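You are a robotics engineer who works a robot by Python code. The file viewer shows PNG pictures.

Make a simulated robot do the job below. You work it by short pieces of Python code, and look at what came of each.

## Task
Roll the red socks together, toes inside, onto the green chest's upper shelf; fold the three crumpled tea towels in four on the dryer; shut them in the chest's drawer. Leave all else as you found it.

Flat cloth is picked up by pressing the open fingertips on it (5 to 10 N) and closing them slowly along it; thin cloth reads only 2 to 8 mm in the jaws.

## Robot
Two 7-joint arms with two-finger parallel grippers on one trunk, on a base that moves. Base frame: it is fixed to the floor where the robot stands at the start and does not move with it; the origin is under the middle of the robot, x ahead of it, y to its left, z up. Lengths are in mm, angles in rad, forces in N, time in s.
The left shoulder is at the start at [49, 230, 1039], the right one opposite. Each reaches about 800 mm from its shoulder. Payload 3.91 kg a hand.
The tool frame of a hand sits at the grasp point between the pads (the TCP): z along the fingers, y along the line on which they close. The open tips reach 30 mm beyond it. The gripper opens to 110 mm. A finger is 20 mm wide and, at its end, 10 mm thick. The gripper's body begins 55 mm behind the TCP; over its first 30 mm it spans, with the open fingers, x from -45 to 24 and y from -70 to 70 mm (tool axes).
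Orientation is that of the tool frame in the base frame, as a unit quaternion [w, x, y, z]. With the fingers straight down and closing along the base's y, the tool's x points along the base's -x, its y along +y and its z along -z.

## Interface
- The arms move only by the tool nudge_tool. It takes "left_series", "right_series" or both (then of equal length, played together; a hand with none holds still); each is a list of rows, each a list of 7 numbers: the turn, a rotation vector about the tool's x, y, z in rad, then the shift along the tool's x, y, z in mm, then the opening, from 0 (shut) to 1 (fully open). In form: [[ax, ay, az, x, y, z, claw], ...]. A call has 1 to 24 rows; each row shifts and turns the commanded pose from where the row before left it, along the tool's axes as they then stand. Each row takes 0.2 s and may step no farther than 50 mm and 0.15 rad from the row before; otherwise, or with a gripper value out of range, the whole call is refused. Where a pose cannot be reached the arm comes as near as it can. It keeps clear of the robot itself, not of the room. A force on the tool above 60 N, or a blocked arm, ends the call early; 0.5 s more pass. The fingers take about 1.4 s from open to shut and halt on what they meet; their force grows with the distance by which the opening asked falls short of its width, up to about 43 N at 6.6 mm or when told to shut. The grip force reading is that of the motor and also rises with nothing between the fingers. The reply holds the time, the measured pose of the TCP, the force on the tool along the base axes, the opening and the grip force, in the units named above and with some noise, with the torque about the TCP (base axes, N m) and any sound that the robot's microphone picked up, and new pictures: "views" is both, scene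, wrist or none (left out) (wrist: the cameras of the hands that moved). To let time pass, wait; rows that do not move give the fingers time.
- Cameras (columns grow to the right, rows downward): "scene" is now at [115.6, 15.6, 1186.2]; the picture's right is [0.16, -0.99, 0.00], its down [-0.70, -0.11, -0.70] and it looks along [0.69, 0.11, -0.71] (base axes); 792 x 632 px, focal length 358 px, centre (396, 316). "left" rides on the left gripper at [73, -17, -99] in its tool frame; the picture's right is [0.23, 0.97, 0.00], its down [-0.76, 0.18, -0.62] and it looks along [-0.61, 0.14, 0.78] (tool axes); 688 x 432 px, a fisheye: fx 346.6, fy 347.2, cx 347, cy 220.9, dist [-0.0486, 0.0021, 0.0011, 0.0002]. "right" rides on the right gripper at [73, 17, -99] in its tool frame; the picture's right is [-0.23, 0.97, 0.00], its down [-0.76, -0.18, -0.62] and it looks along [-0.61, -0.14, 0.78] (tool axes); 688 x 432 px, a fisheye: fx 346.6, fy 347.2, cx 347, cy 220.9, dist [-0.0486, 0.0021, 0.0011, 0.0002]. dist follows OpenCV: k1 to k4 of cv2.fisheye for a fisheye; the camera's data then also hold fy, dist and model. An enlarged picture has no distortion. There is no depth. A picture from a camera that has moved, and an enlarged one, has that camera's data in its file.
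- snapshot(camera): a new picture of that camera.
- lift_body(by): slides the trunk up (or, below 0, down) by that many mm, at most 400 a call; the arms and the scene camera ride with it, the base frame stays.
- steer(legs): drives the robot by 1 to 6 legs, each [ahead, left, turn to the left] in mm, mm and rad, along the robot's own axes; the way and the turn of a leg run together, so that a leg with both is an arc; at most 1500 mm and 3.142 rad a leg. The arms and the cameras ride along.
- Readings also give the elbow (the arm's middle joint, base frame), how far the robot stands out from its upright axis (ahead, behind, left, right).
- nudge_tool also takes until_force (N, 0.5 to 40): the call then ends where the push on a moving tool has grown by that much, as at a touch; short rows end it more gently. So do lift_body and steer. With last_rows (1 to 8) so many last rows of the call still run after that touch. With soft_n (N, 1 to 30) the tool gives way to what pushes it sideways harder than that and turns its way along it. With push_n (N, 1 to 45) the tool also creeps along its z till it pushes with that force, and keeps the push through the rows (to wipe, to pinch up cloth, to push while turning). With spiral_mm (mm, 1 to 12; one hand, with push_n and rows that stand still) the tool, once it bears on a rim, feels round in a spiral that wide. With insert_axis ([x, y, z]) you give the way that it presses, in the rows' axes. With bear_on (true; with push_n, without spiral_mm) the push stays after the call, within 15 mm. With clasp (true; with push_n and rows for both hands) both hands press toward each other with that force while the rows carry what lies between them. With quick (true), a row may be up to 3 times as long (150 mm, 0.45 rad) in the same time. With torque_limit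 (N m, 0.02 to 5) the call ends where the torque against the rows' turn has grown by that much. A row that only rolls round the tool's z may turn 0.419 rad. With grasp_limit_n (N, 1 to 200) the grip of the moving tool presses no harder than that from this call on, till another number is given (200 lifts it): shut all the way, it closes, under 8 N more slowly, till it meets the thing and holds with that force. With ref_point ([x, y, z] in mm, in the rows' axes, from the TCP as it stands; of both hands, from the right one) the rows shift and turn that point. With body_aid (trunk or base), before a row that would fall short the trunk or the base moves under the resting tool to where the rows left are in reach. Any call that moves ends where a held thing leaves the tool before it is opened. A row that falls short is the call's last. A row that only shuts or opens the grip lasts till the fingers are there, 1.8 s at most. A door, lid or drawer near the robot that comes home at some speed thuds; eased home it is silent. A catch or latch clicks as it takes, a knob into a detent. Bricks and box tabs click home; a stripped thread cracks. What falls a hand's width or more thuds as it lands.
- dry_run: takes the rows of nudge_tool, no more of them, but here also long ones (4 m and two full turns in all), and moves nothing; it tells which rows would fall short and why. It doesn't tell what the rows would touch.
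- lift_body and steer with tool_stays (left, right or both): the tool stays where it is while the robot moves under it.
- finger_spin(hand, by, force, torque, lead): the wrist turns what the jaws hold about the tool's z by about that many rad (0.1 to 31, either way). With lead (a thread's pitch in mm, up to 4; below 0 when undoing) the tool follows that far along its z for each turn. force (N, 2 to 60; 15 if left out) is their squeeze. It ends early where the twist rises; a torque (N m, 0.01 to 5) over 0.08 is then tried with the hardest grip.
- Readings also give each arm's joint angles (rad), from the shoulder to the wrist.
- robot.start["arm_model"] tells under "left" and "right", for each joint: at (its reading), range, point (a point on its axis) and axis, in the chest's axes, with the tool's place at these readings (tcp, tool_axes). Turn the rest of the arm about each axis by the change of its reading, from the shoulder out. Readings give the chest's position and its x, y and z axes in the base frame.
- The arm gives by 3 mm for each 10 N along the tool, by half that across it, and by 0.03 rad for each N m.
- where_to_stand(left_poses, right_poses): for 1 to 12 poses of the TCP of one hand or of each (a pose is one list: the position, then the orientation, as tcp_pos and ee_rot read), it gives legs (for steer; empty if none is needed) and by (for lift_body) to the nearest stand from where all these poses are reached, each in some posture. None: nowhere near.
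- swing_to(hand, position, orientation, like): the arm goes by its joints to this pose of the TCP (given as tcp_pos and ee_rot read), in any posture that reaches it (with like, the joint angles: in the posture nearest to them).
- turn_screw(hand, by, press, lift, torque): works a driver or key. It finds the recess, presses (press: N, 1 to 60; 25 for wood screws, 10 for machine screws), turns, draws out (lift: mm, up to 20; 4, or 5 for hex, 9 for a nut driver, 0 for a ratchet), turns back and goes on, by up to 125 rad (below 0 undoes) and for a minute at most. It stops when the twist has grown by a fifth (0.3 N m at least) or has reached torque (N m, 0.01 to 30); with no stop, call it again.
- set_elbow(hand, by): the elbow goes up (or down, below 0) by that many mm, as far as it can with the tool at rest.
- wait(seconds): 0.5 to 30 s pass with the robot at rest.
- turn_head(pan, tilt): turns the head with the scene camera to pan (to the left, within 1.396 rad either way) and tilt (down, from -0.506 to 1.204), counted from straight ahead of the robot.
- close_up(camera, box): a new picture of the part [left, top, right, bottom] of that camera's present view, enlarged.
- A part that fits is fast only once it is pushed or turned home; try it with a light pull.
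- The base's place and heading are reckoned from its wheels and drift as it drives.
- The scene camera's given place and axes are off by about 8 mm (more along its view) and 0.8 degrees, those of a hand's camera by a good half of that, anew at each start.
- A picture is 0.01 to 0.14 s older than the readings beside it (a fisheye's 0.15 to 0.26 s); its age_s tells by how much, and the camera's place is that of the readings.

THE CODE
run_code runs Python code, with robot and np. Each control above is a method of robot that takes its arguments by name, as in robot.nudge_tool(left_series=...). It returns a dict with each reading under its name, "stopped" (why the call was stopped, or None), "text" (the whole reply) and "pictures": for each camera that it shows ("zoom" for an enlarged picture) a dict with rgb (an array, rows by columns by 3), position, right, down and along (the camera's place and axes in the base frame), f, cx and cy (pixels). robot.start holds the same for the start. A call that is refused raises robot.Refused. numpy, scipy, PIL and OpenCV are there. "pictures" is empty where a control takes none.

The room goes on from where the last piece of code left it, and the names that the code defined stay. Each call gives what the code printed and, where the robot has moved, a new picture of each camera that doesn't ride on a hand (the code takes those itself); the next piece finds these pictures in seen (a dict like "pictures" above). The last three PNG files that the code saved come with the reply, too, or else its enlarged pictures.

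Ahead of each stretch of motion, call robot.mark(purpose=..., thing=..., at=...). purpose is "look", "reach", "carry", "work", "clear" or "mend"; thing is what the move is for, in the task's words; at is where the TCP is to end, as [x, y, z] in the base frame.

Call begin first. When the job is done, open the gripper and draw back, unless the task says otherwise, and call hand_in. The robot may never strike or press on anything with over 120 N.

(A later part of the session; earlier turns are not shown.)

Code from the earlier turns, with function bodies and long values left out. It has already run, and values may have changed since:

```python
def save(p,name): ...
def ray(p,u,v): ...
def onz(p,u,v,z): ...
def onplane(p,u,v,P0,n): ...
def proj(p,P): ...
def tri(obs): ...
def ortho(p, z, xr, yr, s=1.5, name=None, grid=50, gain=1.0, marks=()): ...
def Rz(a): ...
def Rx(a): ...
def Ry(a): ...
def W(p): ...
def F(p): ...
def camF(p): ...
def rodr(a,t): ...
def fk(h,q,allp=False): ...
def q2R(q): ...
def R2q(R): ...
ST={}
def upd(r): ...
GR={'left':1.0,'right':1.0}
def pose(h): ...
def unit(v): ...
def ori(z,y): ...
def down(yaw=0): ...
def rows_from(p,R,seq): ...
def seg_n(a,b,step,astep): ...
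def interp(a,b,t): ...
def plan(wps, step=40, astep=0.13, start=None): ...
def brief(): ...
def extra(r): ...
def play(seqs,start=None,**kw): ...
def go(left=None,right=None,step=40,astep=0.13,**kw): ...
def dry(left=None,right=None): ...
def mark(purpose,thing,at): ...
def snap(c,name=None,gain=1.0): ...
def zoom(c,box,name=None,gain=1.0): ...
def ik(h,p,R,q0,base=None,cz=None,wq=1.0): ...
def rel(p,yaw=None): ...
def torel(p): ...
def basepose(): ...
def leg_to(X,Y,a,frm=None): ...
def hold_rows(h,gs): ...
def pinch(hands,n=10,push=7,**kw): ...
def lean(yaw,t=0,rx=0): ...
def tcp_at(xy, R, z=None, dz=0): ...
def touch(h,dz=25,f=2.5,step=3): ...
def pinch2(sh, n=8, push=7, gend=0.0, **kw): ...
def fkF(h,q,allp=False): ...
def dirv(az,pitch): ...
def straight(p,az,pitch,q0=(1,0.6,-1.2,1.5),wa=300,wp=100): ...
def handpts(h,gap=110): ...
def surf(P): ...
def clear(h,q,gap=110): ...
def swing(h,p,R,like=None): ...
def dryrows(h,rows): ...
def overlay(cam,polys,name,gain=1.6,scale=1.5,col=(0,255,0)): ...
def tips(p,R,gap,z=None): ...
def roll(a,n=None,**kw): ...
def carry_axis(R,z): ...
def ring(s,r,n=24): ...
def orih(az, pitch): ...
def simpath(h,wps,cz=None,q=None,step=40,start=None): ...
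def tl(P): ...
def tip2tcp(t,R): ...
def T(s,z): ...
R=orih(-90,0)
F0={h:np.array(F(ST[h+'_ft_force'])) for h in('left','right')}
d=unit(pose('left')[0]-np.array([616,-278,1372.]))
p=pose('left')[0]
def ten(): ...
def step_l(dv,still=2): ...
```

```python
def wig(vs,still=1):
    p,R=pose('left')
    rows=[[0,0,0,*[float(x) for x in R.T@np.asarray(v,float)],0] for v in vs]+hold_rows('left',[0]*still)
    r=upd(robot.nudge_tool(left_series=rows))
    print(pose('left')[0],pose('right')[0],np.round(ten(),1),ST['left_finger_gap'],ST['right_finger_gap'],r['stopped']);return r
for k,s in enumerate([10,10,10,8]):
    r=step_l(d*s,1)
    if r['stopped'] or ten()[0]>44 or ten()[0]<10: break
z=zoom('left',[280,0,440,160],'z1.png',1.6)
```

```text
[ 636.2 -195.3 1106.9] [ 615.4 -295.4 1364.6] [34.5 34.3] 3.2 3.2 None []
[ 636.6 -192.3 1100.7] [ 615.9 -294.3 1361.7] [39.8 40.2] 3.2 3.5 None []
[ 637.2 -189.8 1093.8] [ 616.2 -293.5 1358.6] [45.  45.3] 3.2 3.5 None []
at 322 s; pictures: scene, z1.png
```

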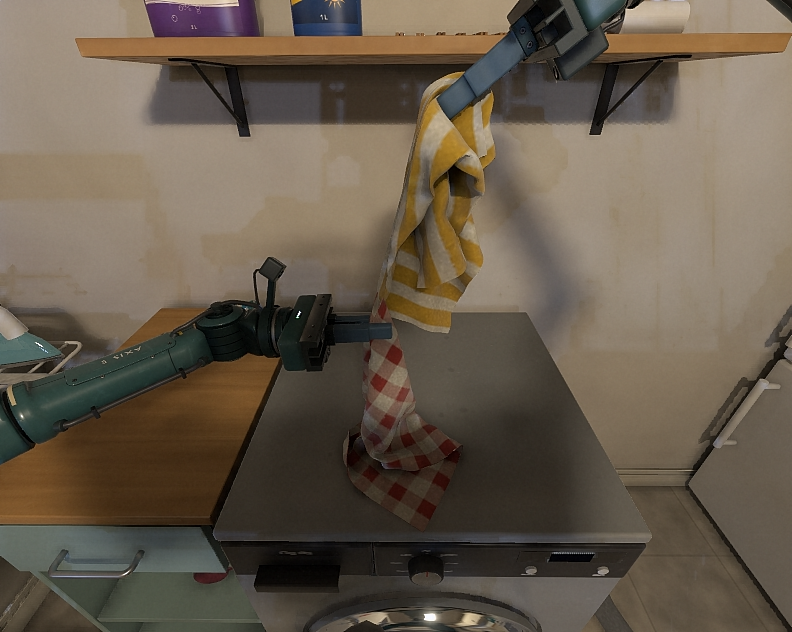

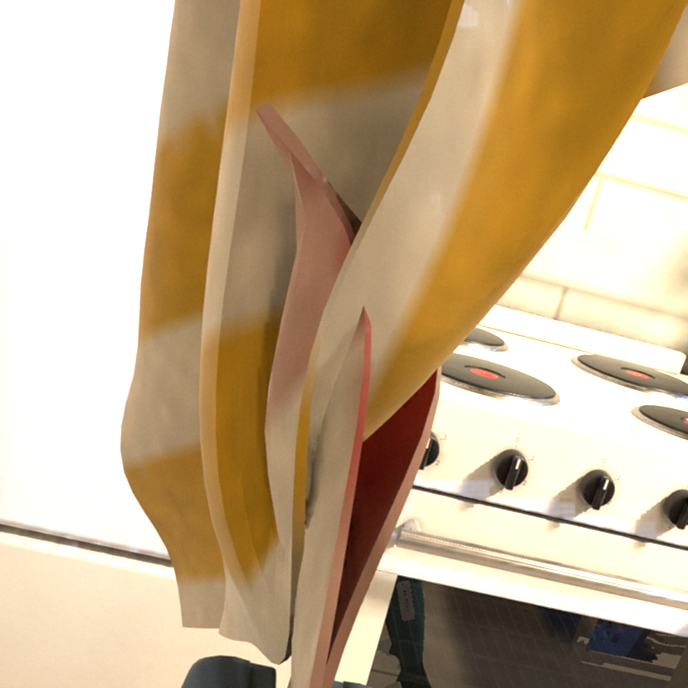

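```python
for k,s in enumerate([9,8]):
    r=step_l(d*s,2)
    if r['stopped'] or ten()[0]>52 or ten()[0]<10: break
z=zoom('left',[280,0,440,160],'z1.png',1.6)
z=zoom('scene',[340,240,460,350],'z2.png',1.5)
if ten()[0]>10:
    p,R=pose('left')
    r=go(left=[([632,-205,1150],R,0)],step=25)
    print(ten())
brief()
```

```text
[ 637.3 -188.8 1087.8] [ 615.9 -293.1 1355.7] [50.6 50.7] 3.2 3.5 None []
[ 637.7 -186.3 1083.1] [ 616.3 -292.1 1353.4] [56.  55.5] 3.2 3.5 None []
  > left joints allow a turn about the tool's z of: [1.92, -5.411]
  > stops so far: 1
[10.634378214075328, 10.853570840972107]
left p [ 634.9 -200.7 1125.1] z [0.0, -1.0, 0.01] y [-1.0, -0.0, -0.01] F [ 1.  -0.9 10.1] gap 3.2 gf 42.6 q [1.25, 0.72, -1.33, 1.59, -0.26, 0.72, -1.54]
right p [ 613.  -298.7 1378. ] z [0.12, 0.81, -0.58] y [0.99, -0.14, 0.01] F [  2.1   1.8 -11.3] gap 3.5 gf 42.9 q [1.96, 0.61, -1.16, 1.31, -0.89, 1.41, -0.47]
t 325.6 base [ 133.9 -220.2] -0.011 chest z 1190.0 stopped None
at 326 s; pictures: scene, z1.png, z2.png
```

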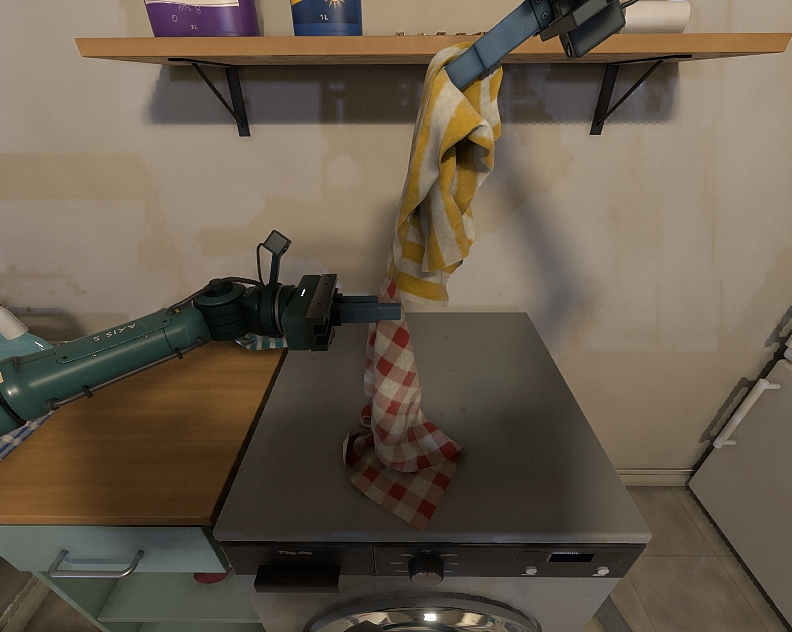

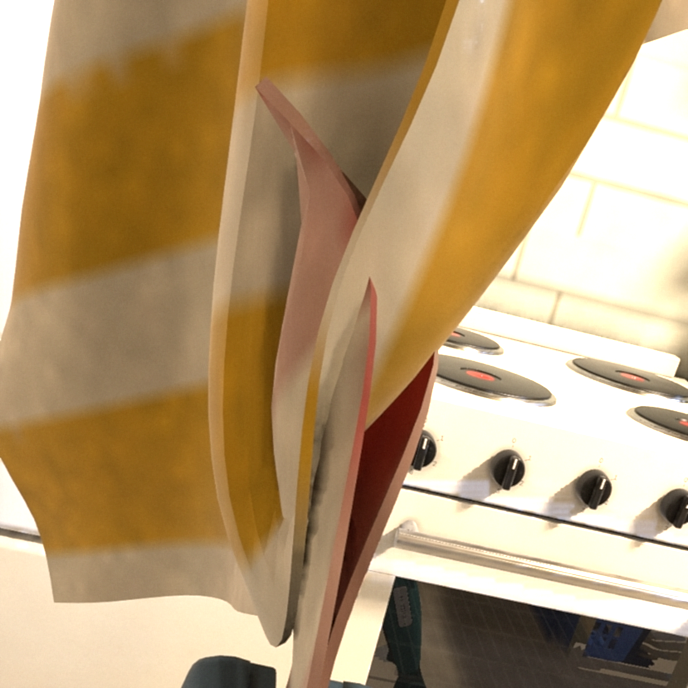

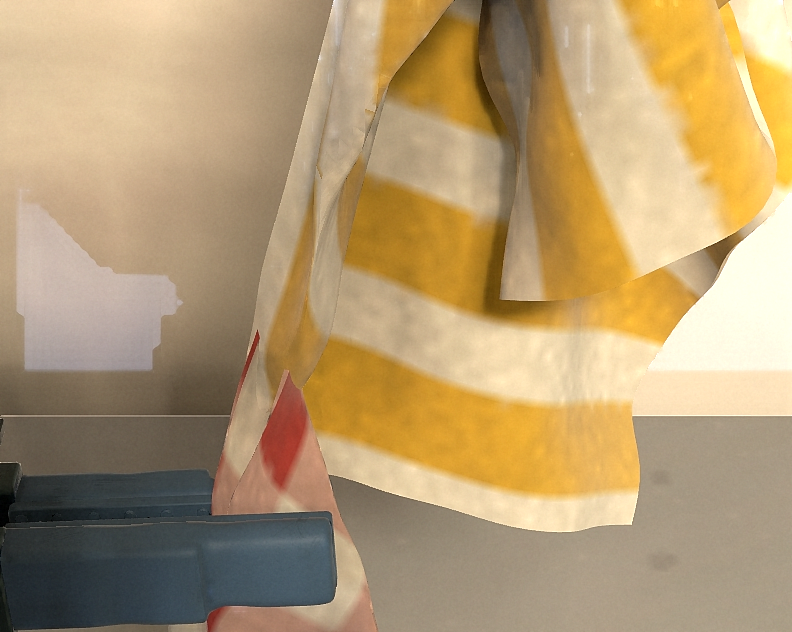

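```python
R=orih(-90,0)
mark('mend','snag between the red and yellow tea towels',[629,-222,1208])
go(left=[([631,-218,1180],R,0)],step=30)
print(ten())
r=upd(robot.nudge_tool(left_series=hold_rows('left',[0.15,0.3,0.3])));GR['left']=0.3
go(left=[([629,-222,1208],R,0.3),(None,None,0.3),(None,None,0.3)],step=15)
brief()
cl=snap('left','l.png',1.3)
zl=zoom('left',[260,60,440,240],'z1.png',1.6)
zs=zoom('scene',[340,190,460,300],'z2.png',1.5)
```

```text
> left joints allow a turn about the tool's z of: [2.094, -5.236]
  > stops so far: 1
[0.6000000000000001, 0.36055512754639885]
  > left joints allow a turn about the tool's z of: [2.269, -5.236]
  > stops so far: 1
left p [ 629.1 -222.5 1207.3] z [-0.0, -1.0, 0.0] y [-1.0, 0.0, -0.0] F [ 1.8  1.5 -1.1] gap 33.1 gf 0.0 q [1.44, 0.69, -1.34, 1.62, -0.29, 0.66, -1.32]
right p [ 612.6 -300.2 1381.3] z [0.12, 0.82, -0.57] y [0.99, -0.14, 0.01] F [ 1.1 -0.  -0.1] gap 3.2 gf 42.5 q [1.95, 0.61, -1.15, 1.31, -0.88, 1.4, -0.47]
t 329.0 base [ 133.9 -220.2] -0.011 chest z 1190.0 stopped None
at 330 s; pictures: scene, l.png, z1.png, z2.png
```

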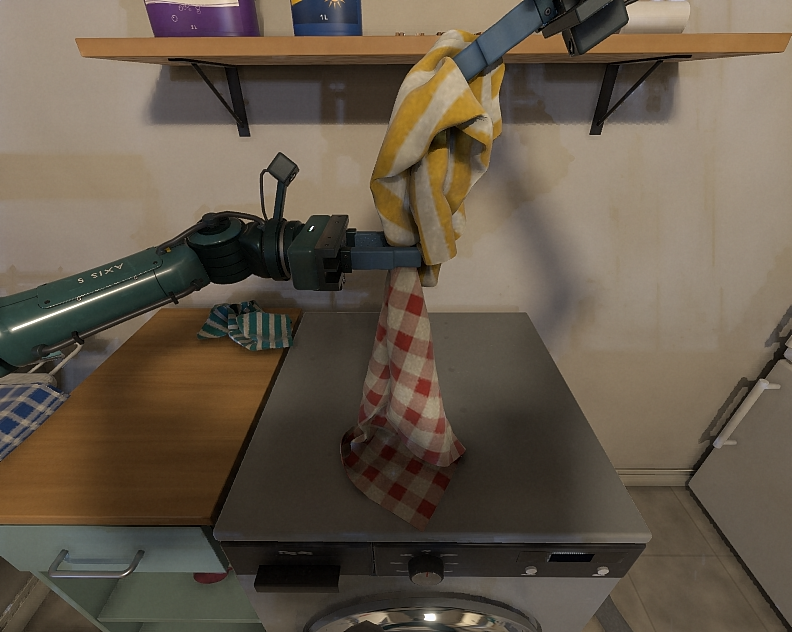

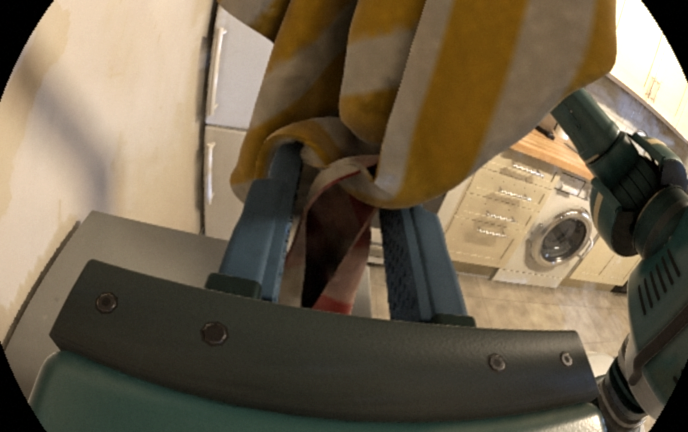

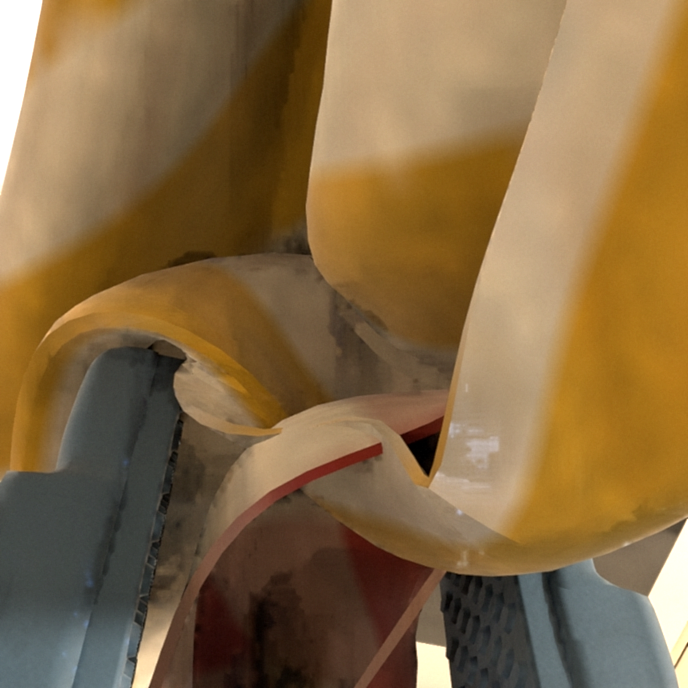

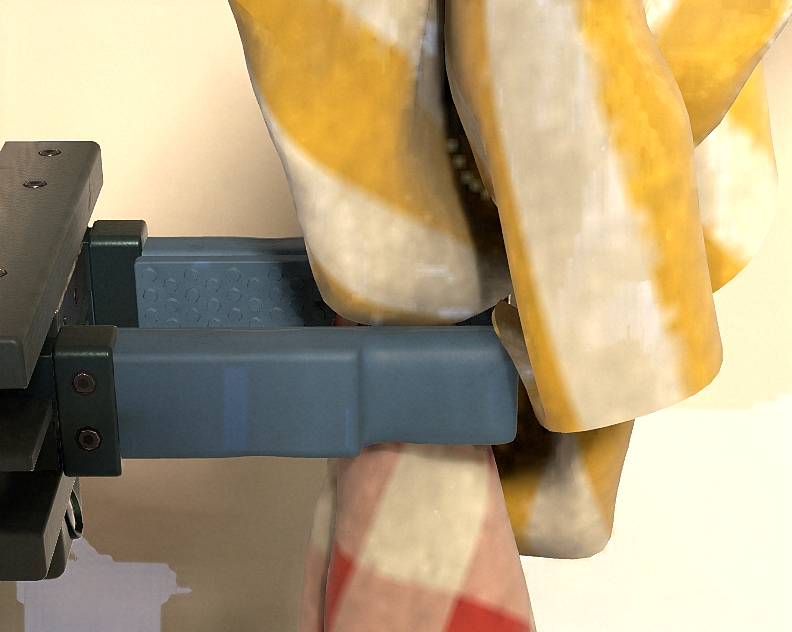

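```python
pr,Rr=pose('right')
R=orih(-90,0)
go(left=[([629,-215,1204],R,0.5),([629,-212,1204],R,0.62),(None,None,0.62),(None,None,0.62)],right=[(pr+[0,0,8],Rr,0),(pr+[0,0,16],Rr,0),(None,None,0),(None,None,0)],step=20)
brief()
cl=snap('left','l.png',1.3);cs=snap('scene')
zl=zoom('left',[260,40,440,220],'z1.png',1.6)
zs=zoom('scene',[340,190,460,300],'z2.png',1.5)
```

```text
> left joints allow a turn about the tool's z of: [2.269, -5.236]
  > right joints allow a turn about the tool's z of: [4.189, -2.618]
  > stops so far: 1
left p [ 629.1 -211.8 1204.1] z [0.01, -1.0, 0.0] y [-1.0, -0.01, -0.0] F [ 1.8  1.1 -0.7] gap 68.1 gf 0.1 q [1.43, 0.72, -1.33, 1.64, -0.29, 0.67, -1.33]
right p [ 612.4 -299.6 1396.7] z [0.12, 0.82, -0.57] y [0.99, -0.14, 0.01] F [ 1.5 -0.1 -0.2] gap 3.2 gf 42.7 q [1.98, 0.58, -1.15, 1.25, -0.88, 1.43, -0.47]
t 330.7 base [ 133.9 -220.2] -0.011 chest z 1190.0 stopped None
at 332 s; pictures: scene, l.png, z1.png, z2.png
```

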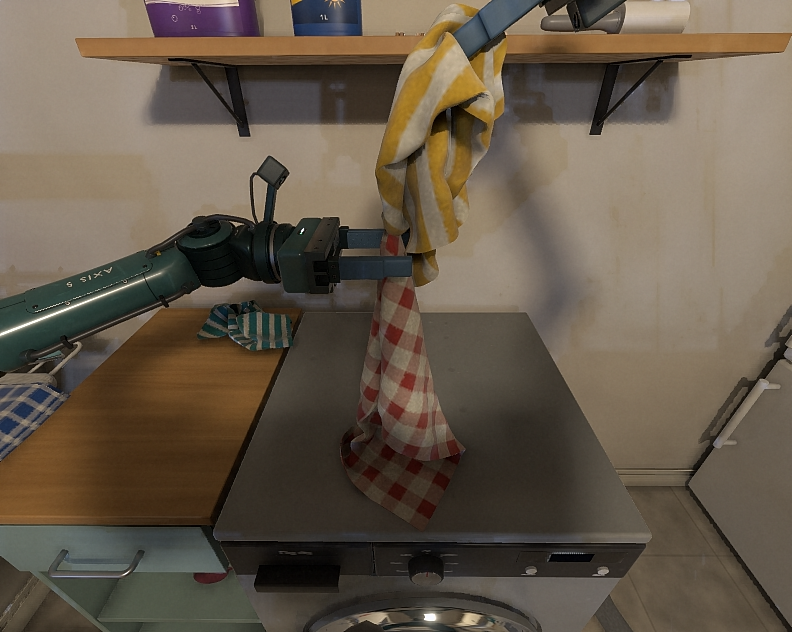

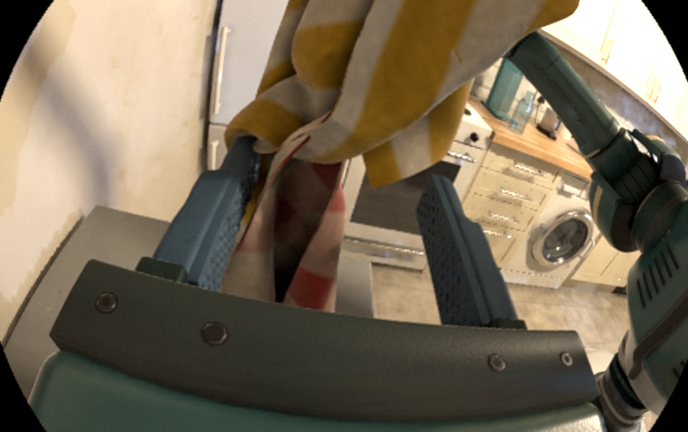

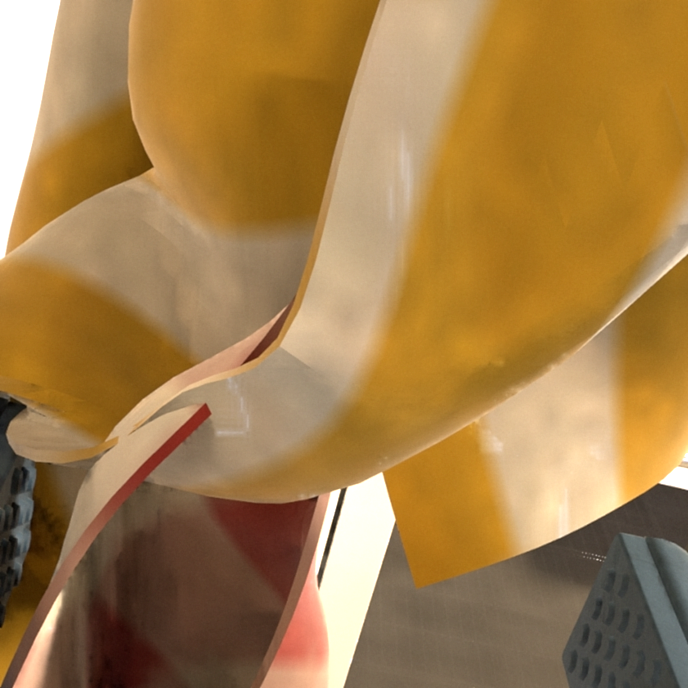

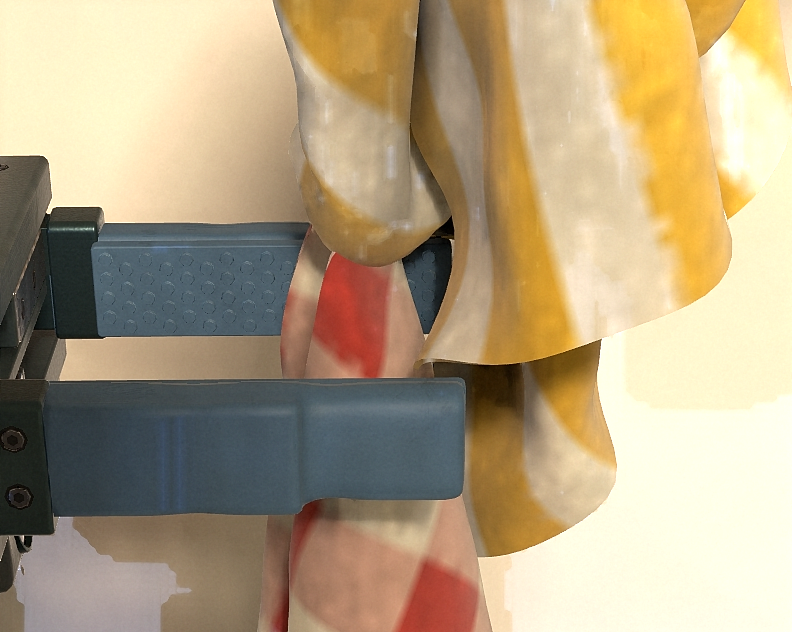

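```python
R=orih(-90,0)
go(left=[([632,-185,1196],R,0.7),([634,-160,1210],R,0.8),([634,-160,1226],R,0.8),(None,None,0.8),(None,None,0.8)],step=20)
brief()
cl=snap('left','l.png',1.3);cs=snap('scene')
zl=zoom('left',[260,20,440,200],'z1.png',1.6)
zs=zoom('scene',[340,190,460,300],'z2.png',1.5)
```

```text
> left joints allow a turn about the tool's z of: [2.269, -5.061]
  > stops so far: 1
left p [ 634.3 -159.3 1225.8] z [0.0, -1.0, -0.01] y [-1.0, -0.0, 0.0] F [ 1.9  1.4 -0.6] gap 88.2 gf 0.1 q [1.47, 0.82, -1.32, 1.61, -0.25, 0.81, -1.31]
right p [ 612.7 -299.6 1397. ] z [0.12, 0.82, -0.57] y [0.99, -0.14, 0.01] F [ 1.3 -0.1 -0.3] gap 3.2 gf 43.1 q [1.98, 0.58, -1.15, 1.26, -0.88, 1.43, -0.47]
t 333.4 base [ 133.9 -220.2] -0.011 chest z 1190.9 stopped None
at 334 s; pictures: scene, l.png, z1.png, z2.png
```

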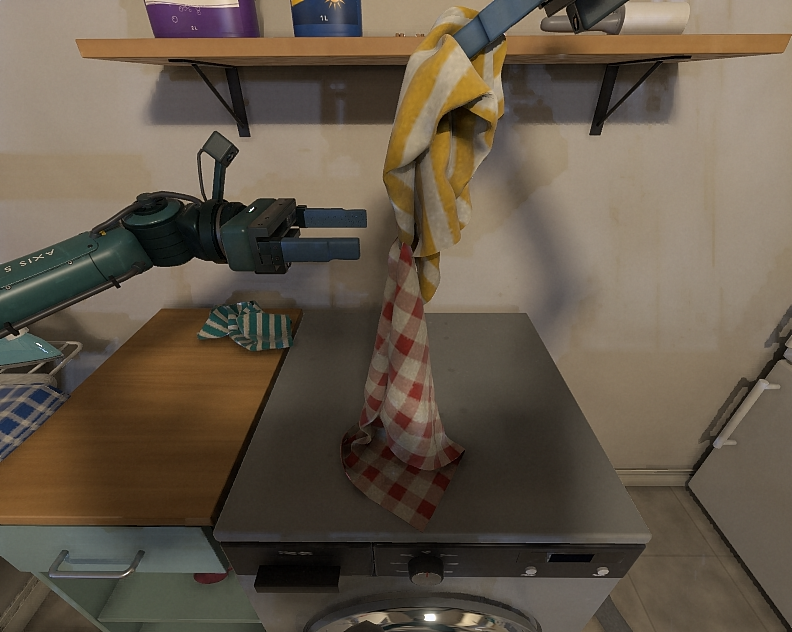

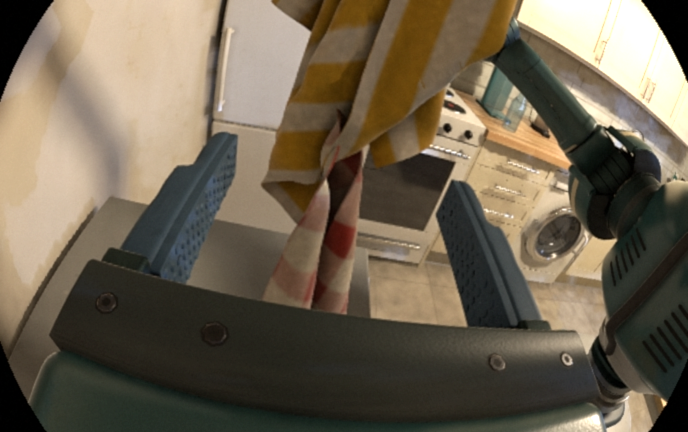

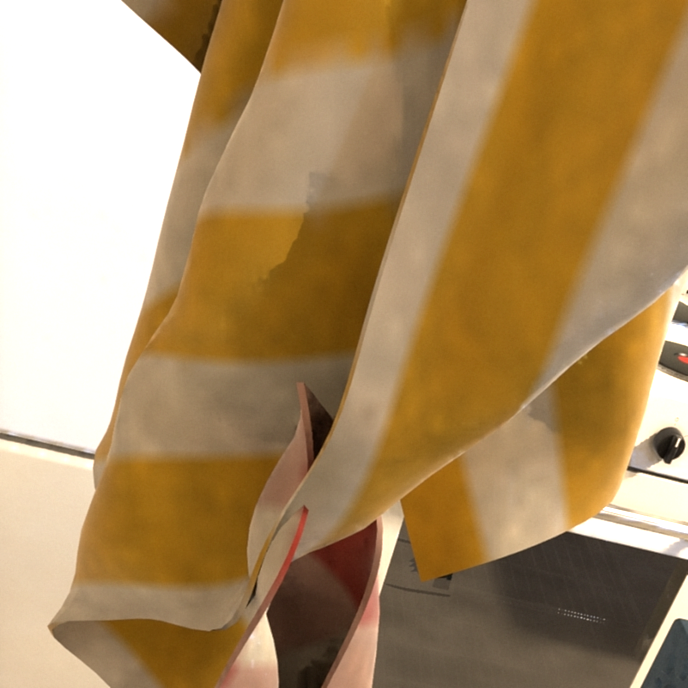

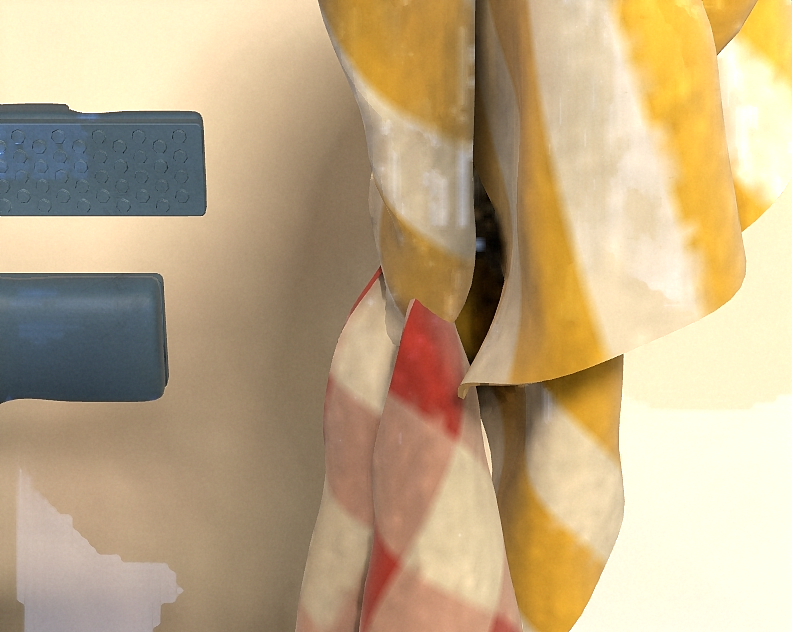

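```python
e1=tri([(zl,305,508),(zs,381,268)]);e2=tri([(zl,380,518),(zs,412,299)]);print(e1,e2)
for uv in [(300,382),(250,590),(230,625),(50,628),(420,580)]:
    print(uv,onplane(zl,*uv,np.array([0,e1[0][1]-6,0.]),np.array([0,1,0.])))
print(tri([(zl,420,580),(zs,462,392)]))
```

```text
(array([ 636.4, -224.2, 1218. ]), [2.34329152004141, 2.343291520041454]) (array([ 623.1, -229.7, 1216.8]), [2.1245374988628702, 2.124537498862903])
(300, 382) [ 642.1 -230.2 1238.4]
(250, 590) [ 642.8 -230.2 1199.8]
(230, 625) [ 645.  -230.2 1191.8]
(50, 628) [ 676.9 -230.2 1183.5]
(420, 580) [ 613.9 -230.2 1208.8]
(array([ 611.4, -238.6, 1202.6]), [1.5446262539963391, 1.5446262539963473])
at 334 s; pictures: none, as the robot has not moved
```

```python
R=orih(-90,0)
mark('mend','snag between the red and yellow tea towels',[637,-214,1210])
go(left=[([638,-214,1210],R,0.82)],step=20)
r=upd(robot.nudge_tool(left_series=hold_rows('left',[0.65,0.5,0.35,0.2,0.1,0,0,0,0])));GR['left']=0
brief()
cl=snap('left','l.png',1.3);cs=snap('scene')
zl=zoom('left',[270,90,430,250],'z1.png',1.6)
zs=zoom('scene',[340,190,460,300],'z2.png',1.5)
```

```text
> left joints allow a turn about the tool's z of: [2.094, -5.236]
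  > stops so far: 1
left p [ 637.8 -214.2 1210.8] z [-0.0, -1.0, 0.01] y [-1.0, 0.0, -0.0] F [ 1.7  1.3 -0.1] gap 8.1 gf 27.7 q [1.46, 0.7, -1.35, 1.59, -0.26, 0.7, -1.34]
right p [ 612.6 -299.7 1397. ] z [0.12, 0.81, -0.57] y [0.99, -0.14, 0.01] F [ 1.4  0.1 -0.7] gap 3.2 gf 42.6 q [1.98, 0.58, -1.15, 1.25, -0.88, 1.44, -0.47]
t 339.0 base [ 133.9 -220.2] -0.011 chest z 1190.3 stopped None
at 340 s; pictures: scene, l.png, z1.png, z2.png
```

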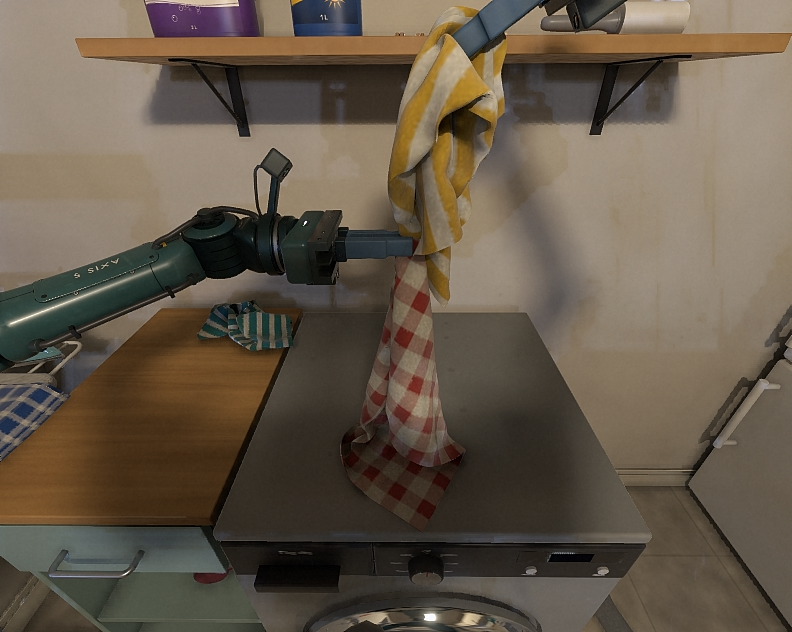

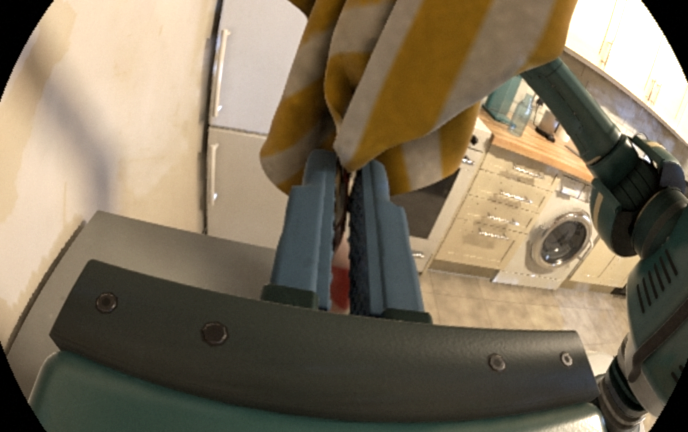

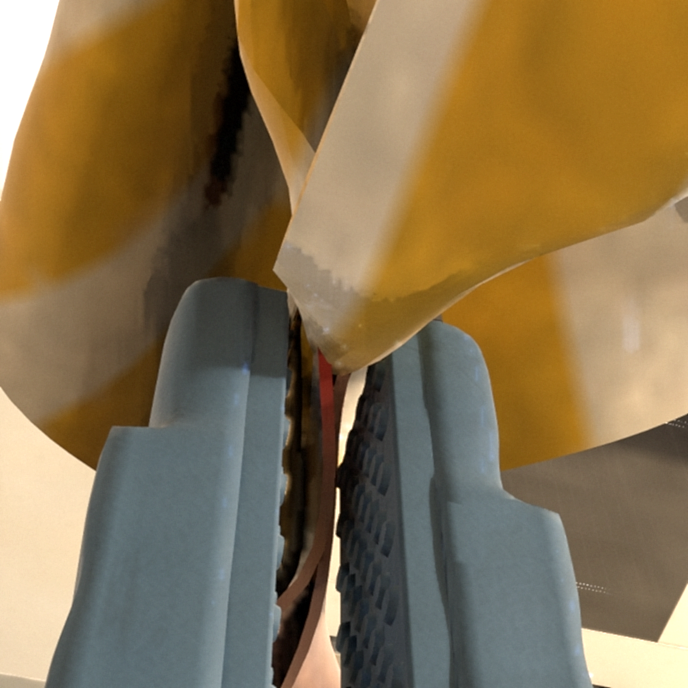

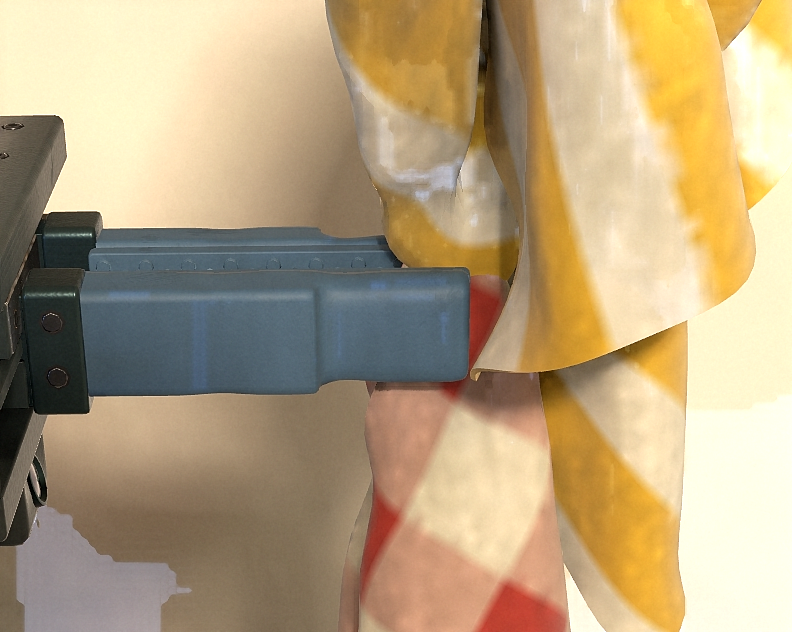

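```python
F0={h:np.array(F(ST[h+'_ft_force'])) for h in('left','right')}
d=unit(pose('left')[0]+[0,-20,0]-np.array([616,-275,1380.]));print(d)
for k,s in enumerate([25,20,15,15,12,12,10]):
    r=step_l(d*s,1);print(ST['left_grip_force'])
    if r['stopped'] or ten()[0]>44 : break
zl=zoom('left',[270,20,430,220],'z1.png',1.6)
zs=zoom('scene',[330,230,460,350],'z2.png',1.5)
```

```text
[ 0.1  0.2 -1. ]
[ 639.9 -209.2 1189.1] [ 612.8 -299.1 1394.5] [5.7 6. ] 8.1 3.2 None []
28.5
[ 642.3 -204.3 1174. ] [ 613.5 -298.3 1391.8] [14.3 14.1] 7.5 3.2 None []
24.7
[ 643.5 -201.2 1163.7] [ 614.2 -297.  1388.2] [21.7 21.7] 7.0 3.2 None []
22.7
[ 645.4 -197.6 1152.7] [ 615.2 -296.4 1385. ] [27.5 27.6] 6.7 3.2 None []
21.2
[ 647.3 -194.5 1135.8] [ 613.6 -297.6 1390.2] [17.6 17.7] 3.8 3.2 None []
42.6
[ 648.3 -191.7 1128.6] [ 614.6 -296.5 1386.3] [24.8 24.9] 3.8 3.2 None []
43.3
[ 649.5 -190.2 1122.6] [ 615.2 -295.8 1382.8] [31.  30.9] 3.8 3.2 None []
43.0
at 345 s; pictures: scene, z1.png, z2.png
```

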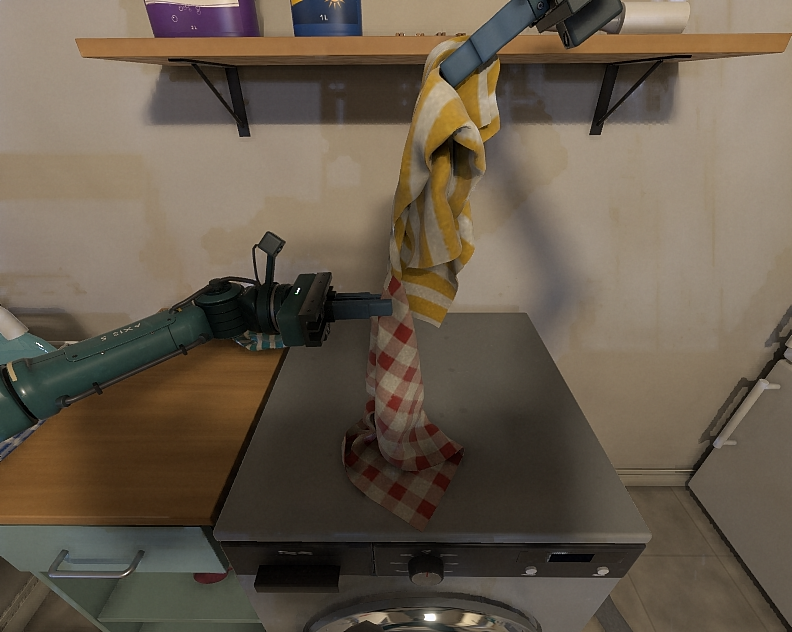

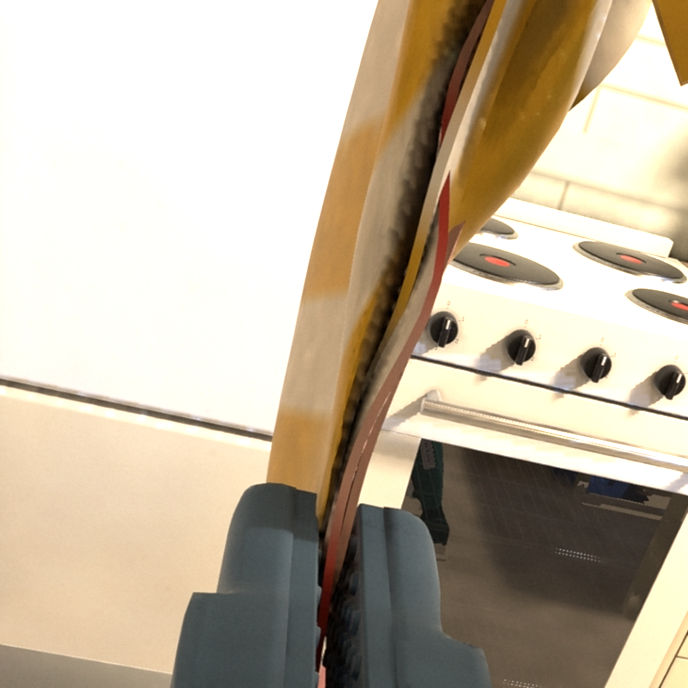

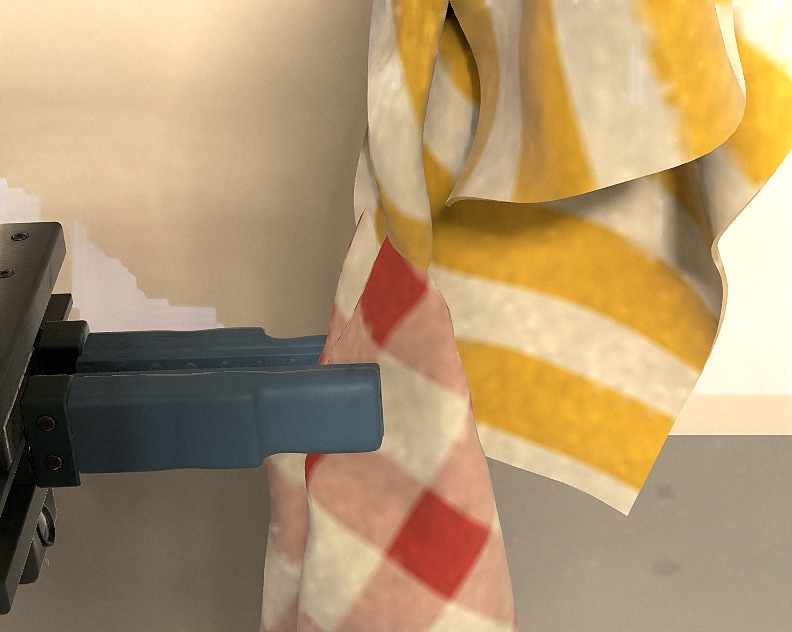

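```python
Rl=orih(-90,0)
Rr1=orih(85,-75)
wl=[([640,-200,1195],Rl,0),([632,-190,1240],Rl,0)]
wr=[([614,-310,1370],orih(83,-42),0),([628,-365,1285],Rr1,0)]
r=dry(left=wl,right=wr)
for o in simpath('right',wr): print(o[0].round(),o[1].round(2),round(o[2],1),o[4].round(),o[5].round())
if r['text'].startswith('every'):
    mark('mend','yellow tea towel',[628,-365,1285])
    go(left=wl,right=wr,step=30)
brief()
```

```text
every row is in reach
[ 614. -310. 1370.] [ 2.   0.6 -1.2  1.3 -0.9  1.5 -0.5] 0.0 [ 424. -607. 1307.] [ 597. -450. 1497.]
[ 617. -321. 1353.] [ 2.   0.6 -1.2  1.2 -0.9  1.6 -0.5] 0.0 [ 424. -603. 1311.] [ 602. -446. 1496.]
[ 620. -332. 1336.] [ 2.   0.6 -1.3  1.2 -1.   1.7 -0.5] 0.0 [ 424. -600. 1315.] [ 607. -440. 1492.]
[ 622. -343. 1319.] [ 2.   0.5 -1.3  1.2 -1.   1.8 -0.6] 0.0 [ 425. -596. 1318.] [ 613. -432. 1486.]
[ 625. -354. 1302.] [ 2.   0.5 -1.4  1.2 -1.1  1.8 -0.6] 0.0 [ 427. -592. 1320.] [ 618. -424. 1479.]
[ 628. -365. 1285.] [ 2.   0.5 -1.4  1.2 -1.1  1.9 -0.6] 0.0 [ 428. -588. 1321.] [ 624. -414. 1469.]
  > left joints allow a turn about the tool's z of: [2.269, -5.061]
  > right joints allow a turn about the tool's z of: [3.84, -2.443]
  > stops so far: 1
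left p [ 634.2 -192.5 1223.3] z [0.01, -1.0, -0.04] y [-1.0, -0.01, 0.01] F [ 1.8  1.2 -1.2] gap 3.8 gf 43.1 q [1.51, 0.76, -1.35, 1.62, -0.3, 0.72, -1.25]
right p [ 627.2 -364.9 1296.1] z [0.04, 0.3, -0.95] y [1.0, -0.09, 0.01] F [ 0.8  0.  -0.1] gap 3.2 gf 43.6 q [2.04, 0.52, -1.37, 1.19, -1.11, 1.86, -0.63]
t 347.3 base [ 133.9 -220.2] -0.011 chest z 1190.5 stopped None
at 347 s; pictures: scene
```

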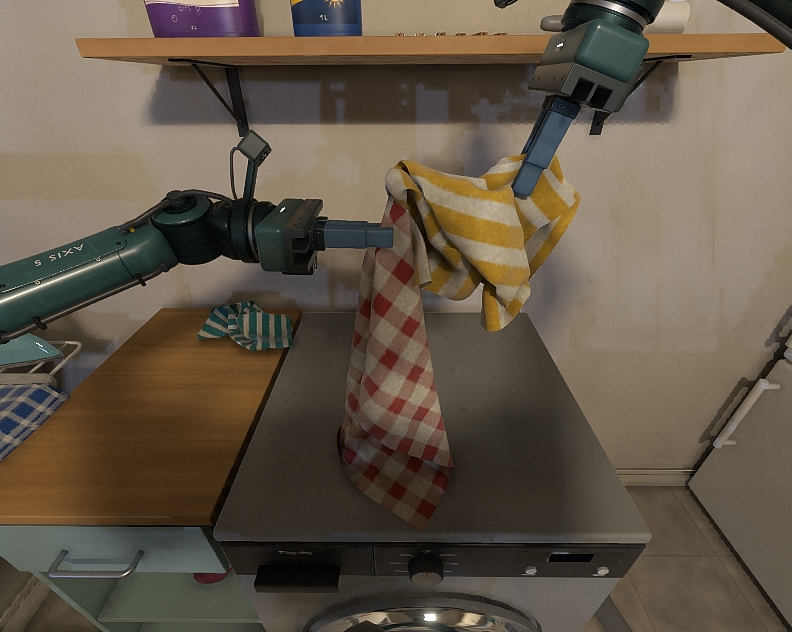

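```python
zs=zoom('scene',[360,130,600,340],'z2.png',1.2)
mark('clear','yellow tea towel',[628,-400,1340])
pr,Rr=pose('right')
go(right=[(pr+[0,0,-10],Rr,0.25),(pr+[0,0,-10],Rr,0.4),(pr+[0,-5,10],Rr,0.45),([628,-400,1345],orih(85,-65),0.45)],step=25)
wait=robot.wait(seconds=0.6);upd(wait)
brief()
cr=snap('right','r.png',1.3);cl=snap('left','l.png',1.3)
```

```text
> right joints allow a turn about the tool's z of: [4.189, -2.269]
  > stops so far: 1
left p [ 634.2 -192.6 1223. ] z [0.01, -1.0, -0.04] y [-1.0, -0.01, 0.01] F [ 1.8  1.  -1.3] gap 3.8 gf 43.4 q [1.51, 0.76, -1.35, 1.62, -0.3, 0.72, -1.25]
right p [ 627.9 -400.  1344.8] z [0.04, 0.42, -0.91] y [1.0, -0.08, 0.0] F [ 1.   0.3 -0.1] gap 49.9 gf 0.0 q [2.08, 0.54, -1.31, 1.03, -1.06, 1.94, -0.73]
t 351.6 base [ 133.9 -220.2] -0.011 chest z 1190.5 stopped None
at 352 s; pictures: scene, z2.png, r.png, l.png
```

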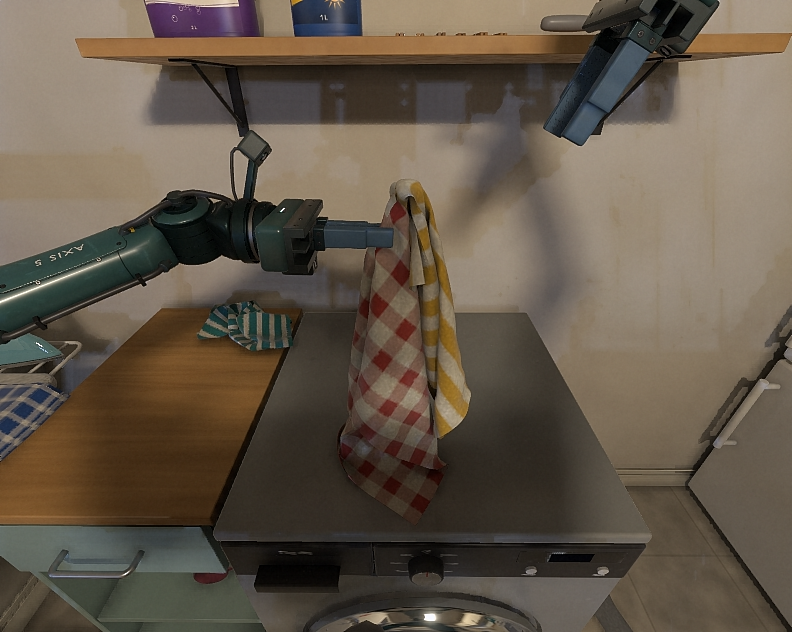

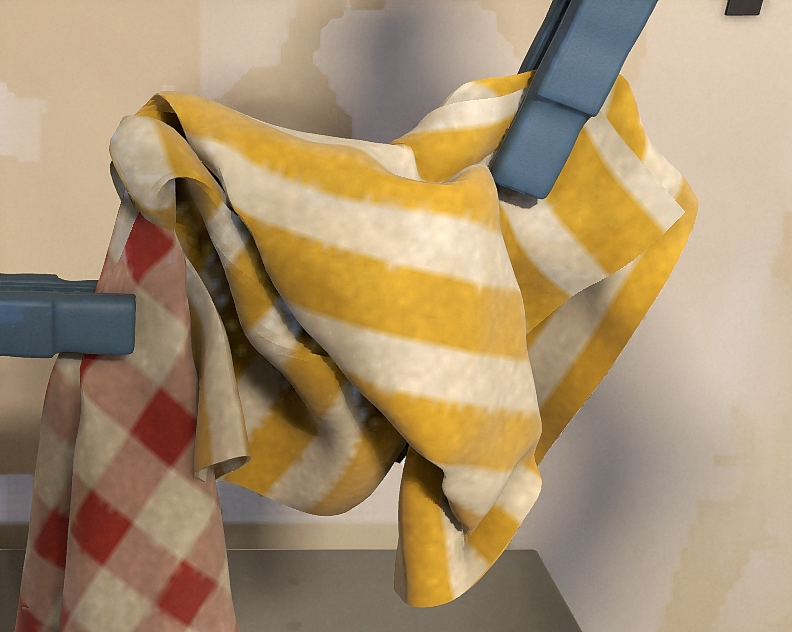

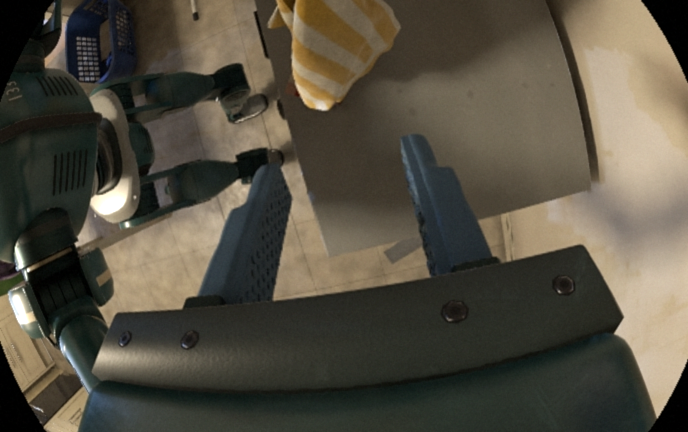

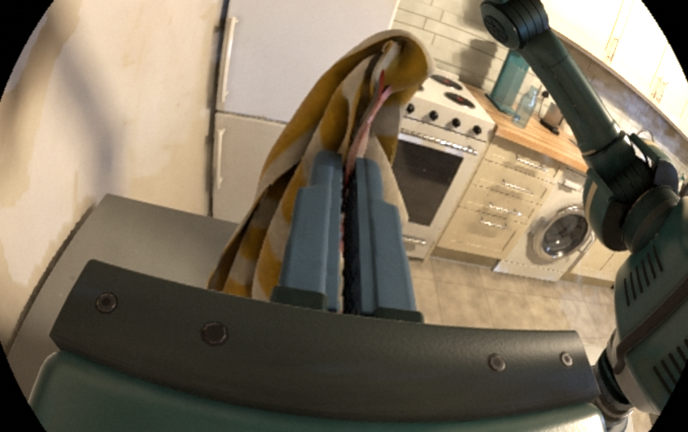

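```python
Rl=orih(-85,0)
wl=[([628,-170,1370],Rl,0)]
wr=[([635,-420,1075],orih(80,-8),0.6)]
r=dry(left=wl,right=wr)
for o in simpath('right',wr): print(o[0].round(),o[1].round(2),round(o[2],1),o[4].round(),o[5].round())
if r['text'].startswith('every'):
    mark('reach','far corner of the yellow tea towel',[635,-420,1075])
    go(left=wl,right=wr,step=35)
    upd(robot.wait(seconds=0.8))
brief()
cr=snap('right','r.png',1.3);cs=snap('scene');zs=zoom('scene',[290,200,560,480],'z2.png',1.3)
```

```text
every row is in reach
[ 629. -403. 1311.] [ 2.   0.7 -1.3  1.2 -1.   1.8 -0.7] 0.0 [ 412. -631. 1296.] [ 619. -503. 1472.]
[ 630. -405. 1277.] [ 1.9  0.8 -1.2  1.4 -1.   1.6 -0.7] 0.0 [ 401. -658. 1263.] [ 616. -524. 1425.]
[ 631. -408. 1244.] [ 1.7  0.9 -1.2  1.5 -0.9  1.5 -0.7] 0.0 [ 387. -680. 1232.] [ 613. -544. 1375.]
[ 631. -410. 1210.] [ 1.6  1.  -1.2  1.6 -0.9  1.3 -0.8] 0.0 [ 370. -697. 1204.] [ 611. -561. 1323.]
[ 632. -413. 1176.] [ 1.5  1.  -1.2  1.6 -0.8  1.2 -0.9] 0.0 [ 354. -709. 1179.] [ 608. -576. 1270.]
[ 633. -415. 1142.] [ 1.3  1.1 -1.1  1.6 -0.7  1.1 -1.1] 0.0 [ 340. -716. 1155.] [ 606. -589. 1215.]
[ 634. -418. 1109.] [ 1.1  1.1 -1.1  1.6 -0.6  1.  -1.3] 0.0 [ 329. -718. 1132.] [ 604. -598. 1158.]
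[ 635. -420. 1075.] [ 1.   1.1 -1.   1.6 -0.5  1.  -1.5] 0.0 [ 322. -715. 1106.] [ 602. -605. 1102.]
  > left joints allow a turn about the tool's z of: [2.443, -4.712]
  > right joints allow a turn about the tool's z of: [5.061, -1.92]
  > stops so far: 1
left p [ 628.6 -170.3 1369.8] z [0.08, -1.0, 0.0] y [-1.0, -0.08, 0.0] F [ 1.6  1.4 -1.1] gap 3.8 gf 43.2 q [1.82, 0.77, -1.36, 1.54, -0.28, 0.74, -0.97]
right p [ 634.7 -418.3 1075.4] z [0.18, 0.97, -0.14] y [0.98, -0.18, -0.0] F [1.2 0.1 0.5] gap 66.4 gf 0.1 q [1.0, 1.07, -1.07, 1.57, -0.42, 0.97, -1.48]
t 357.4 base [ 133.9 -220.2] -0.011 chest z 1189.4 stopped None
at 357 s; pictures: scene, r.png, z2.png
```

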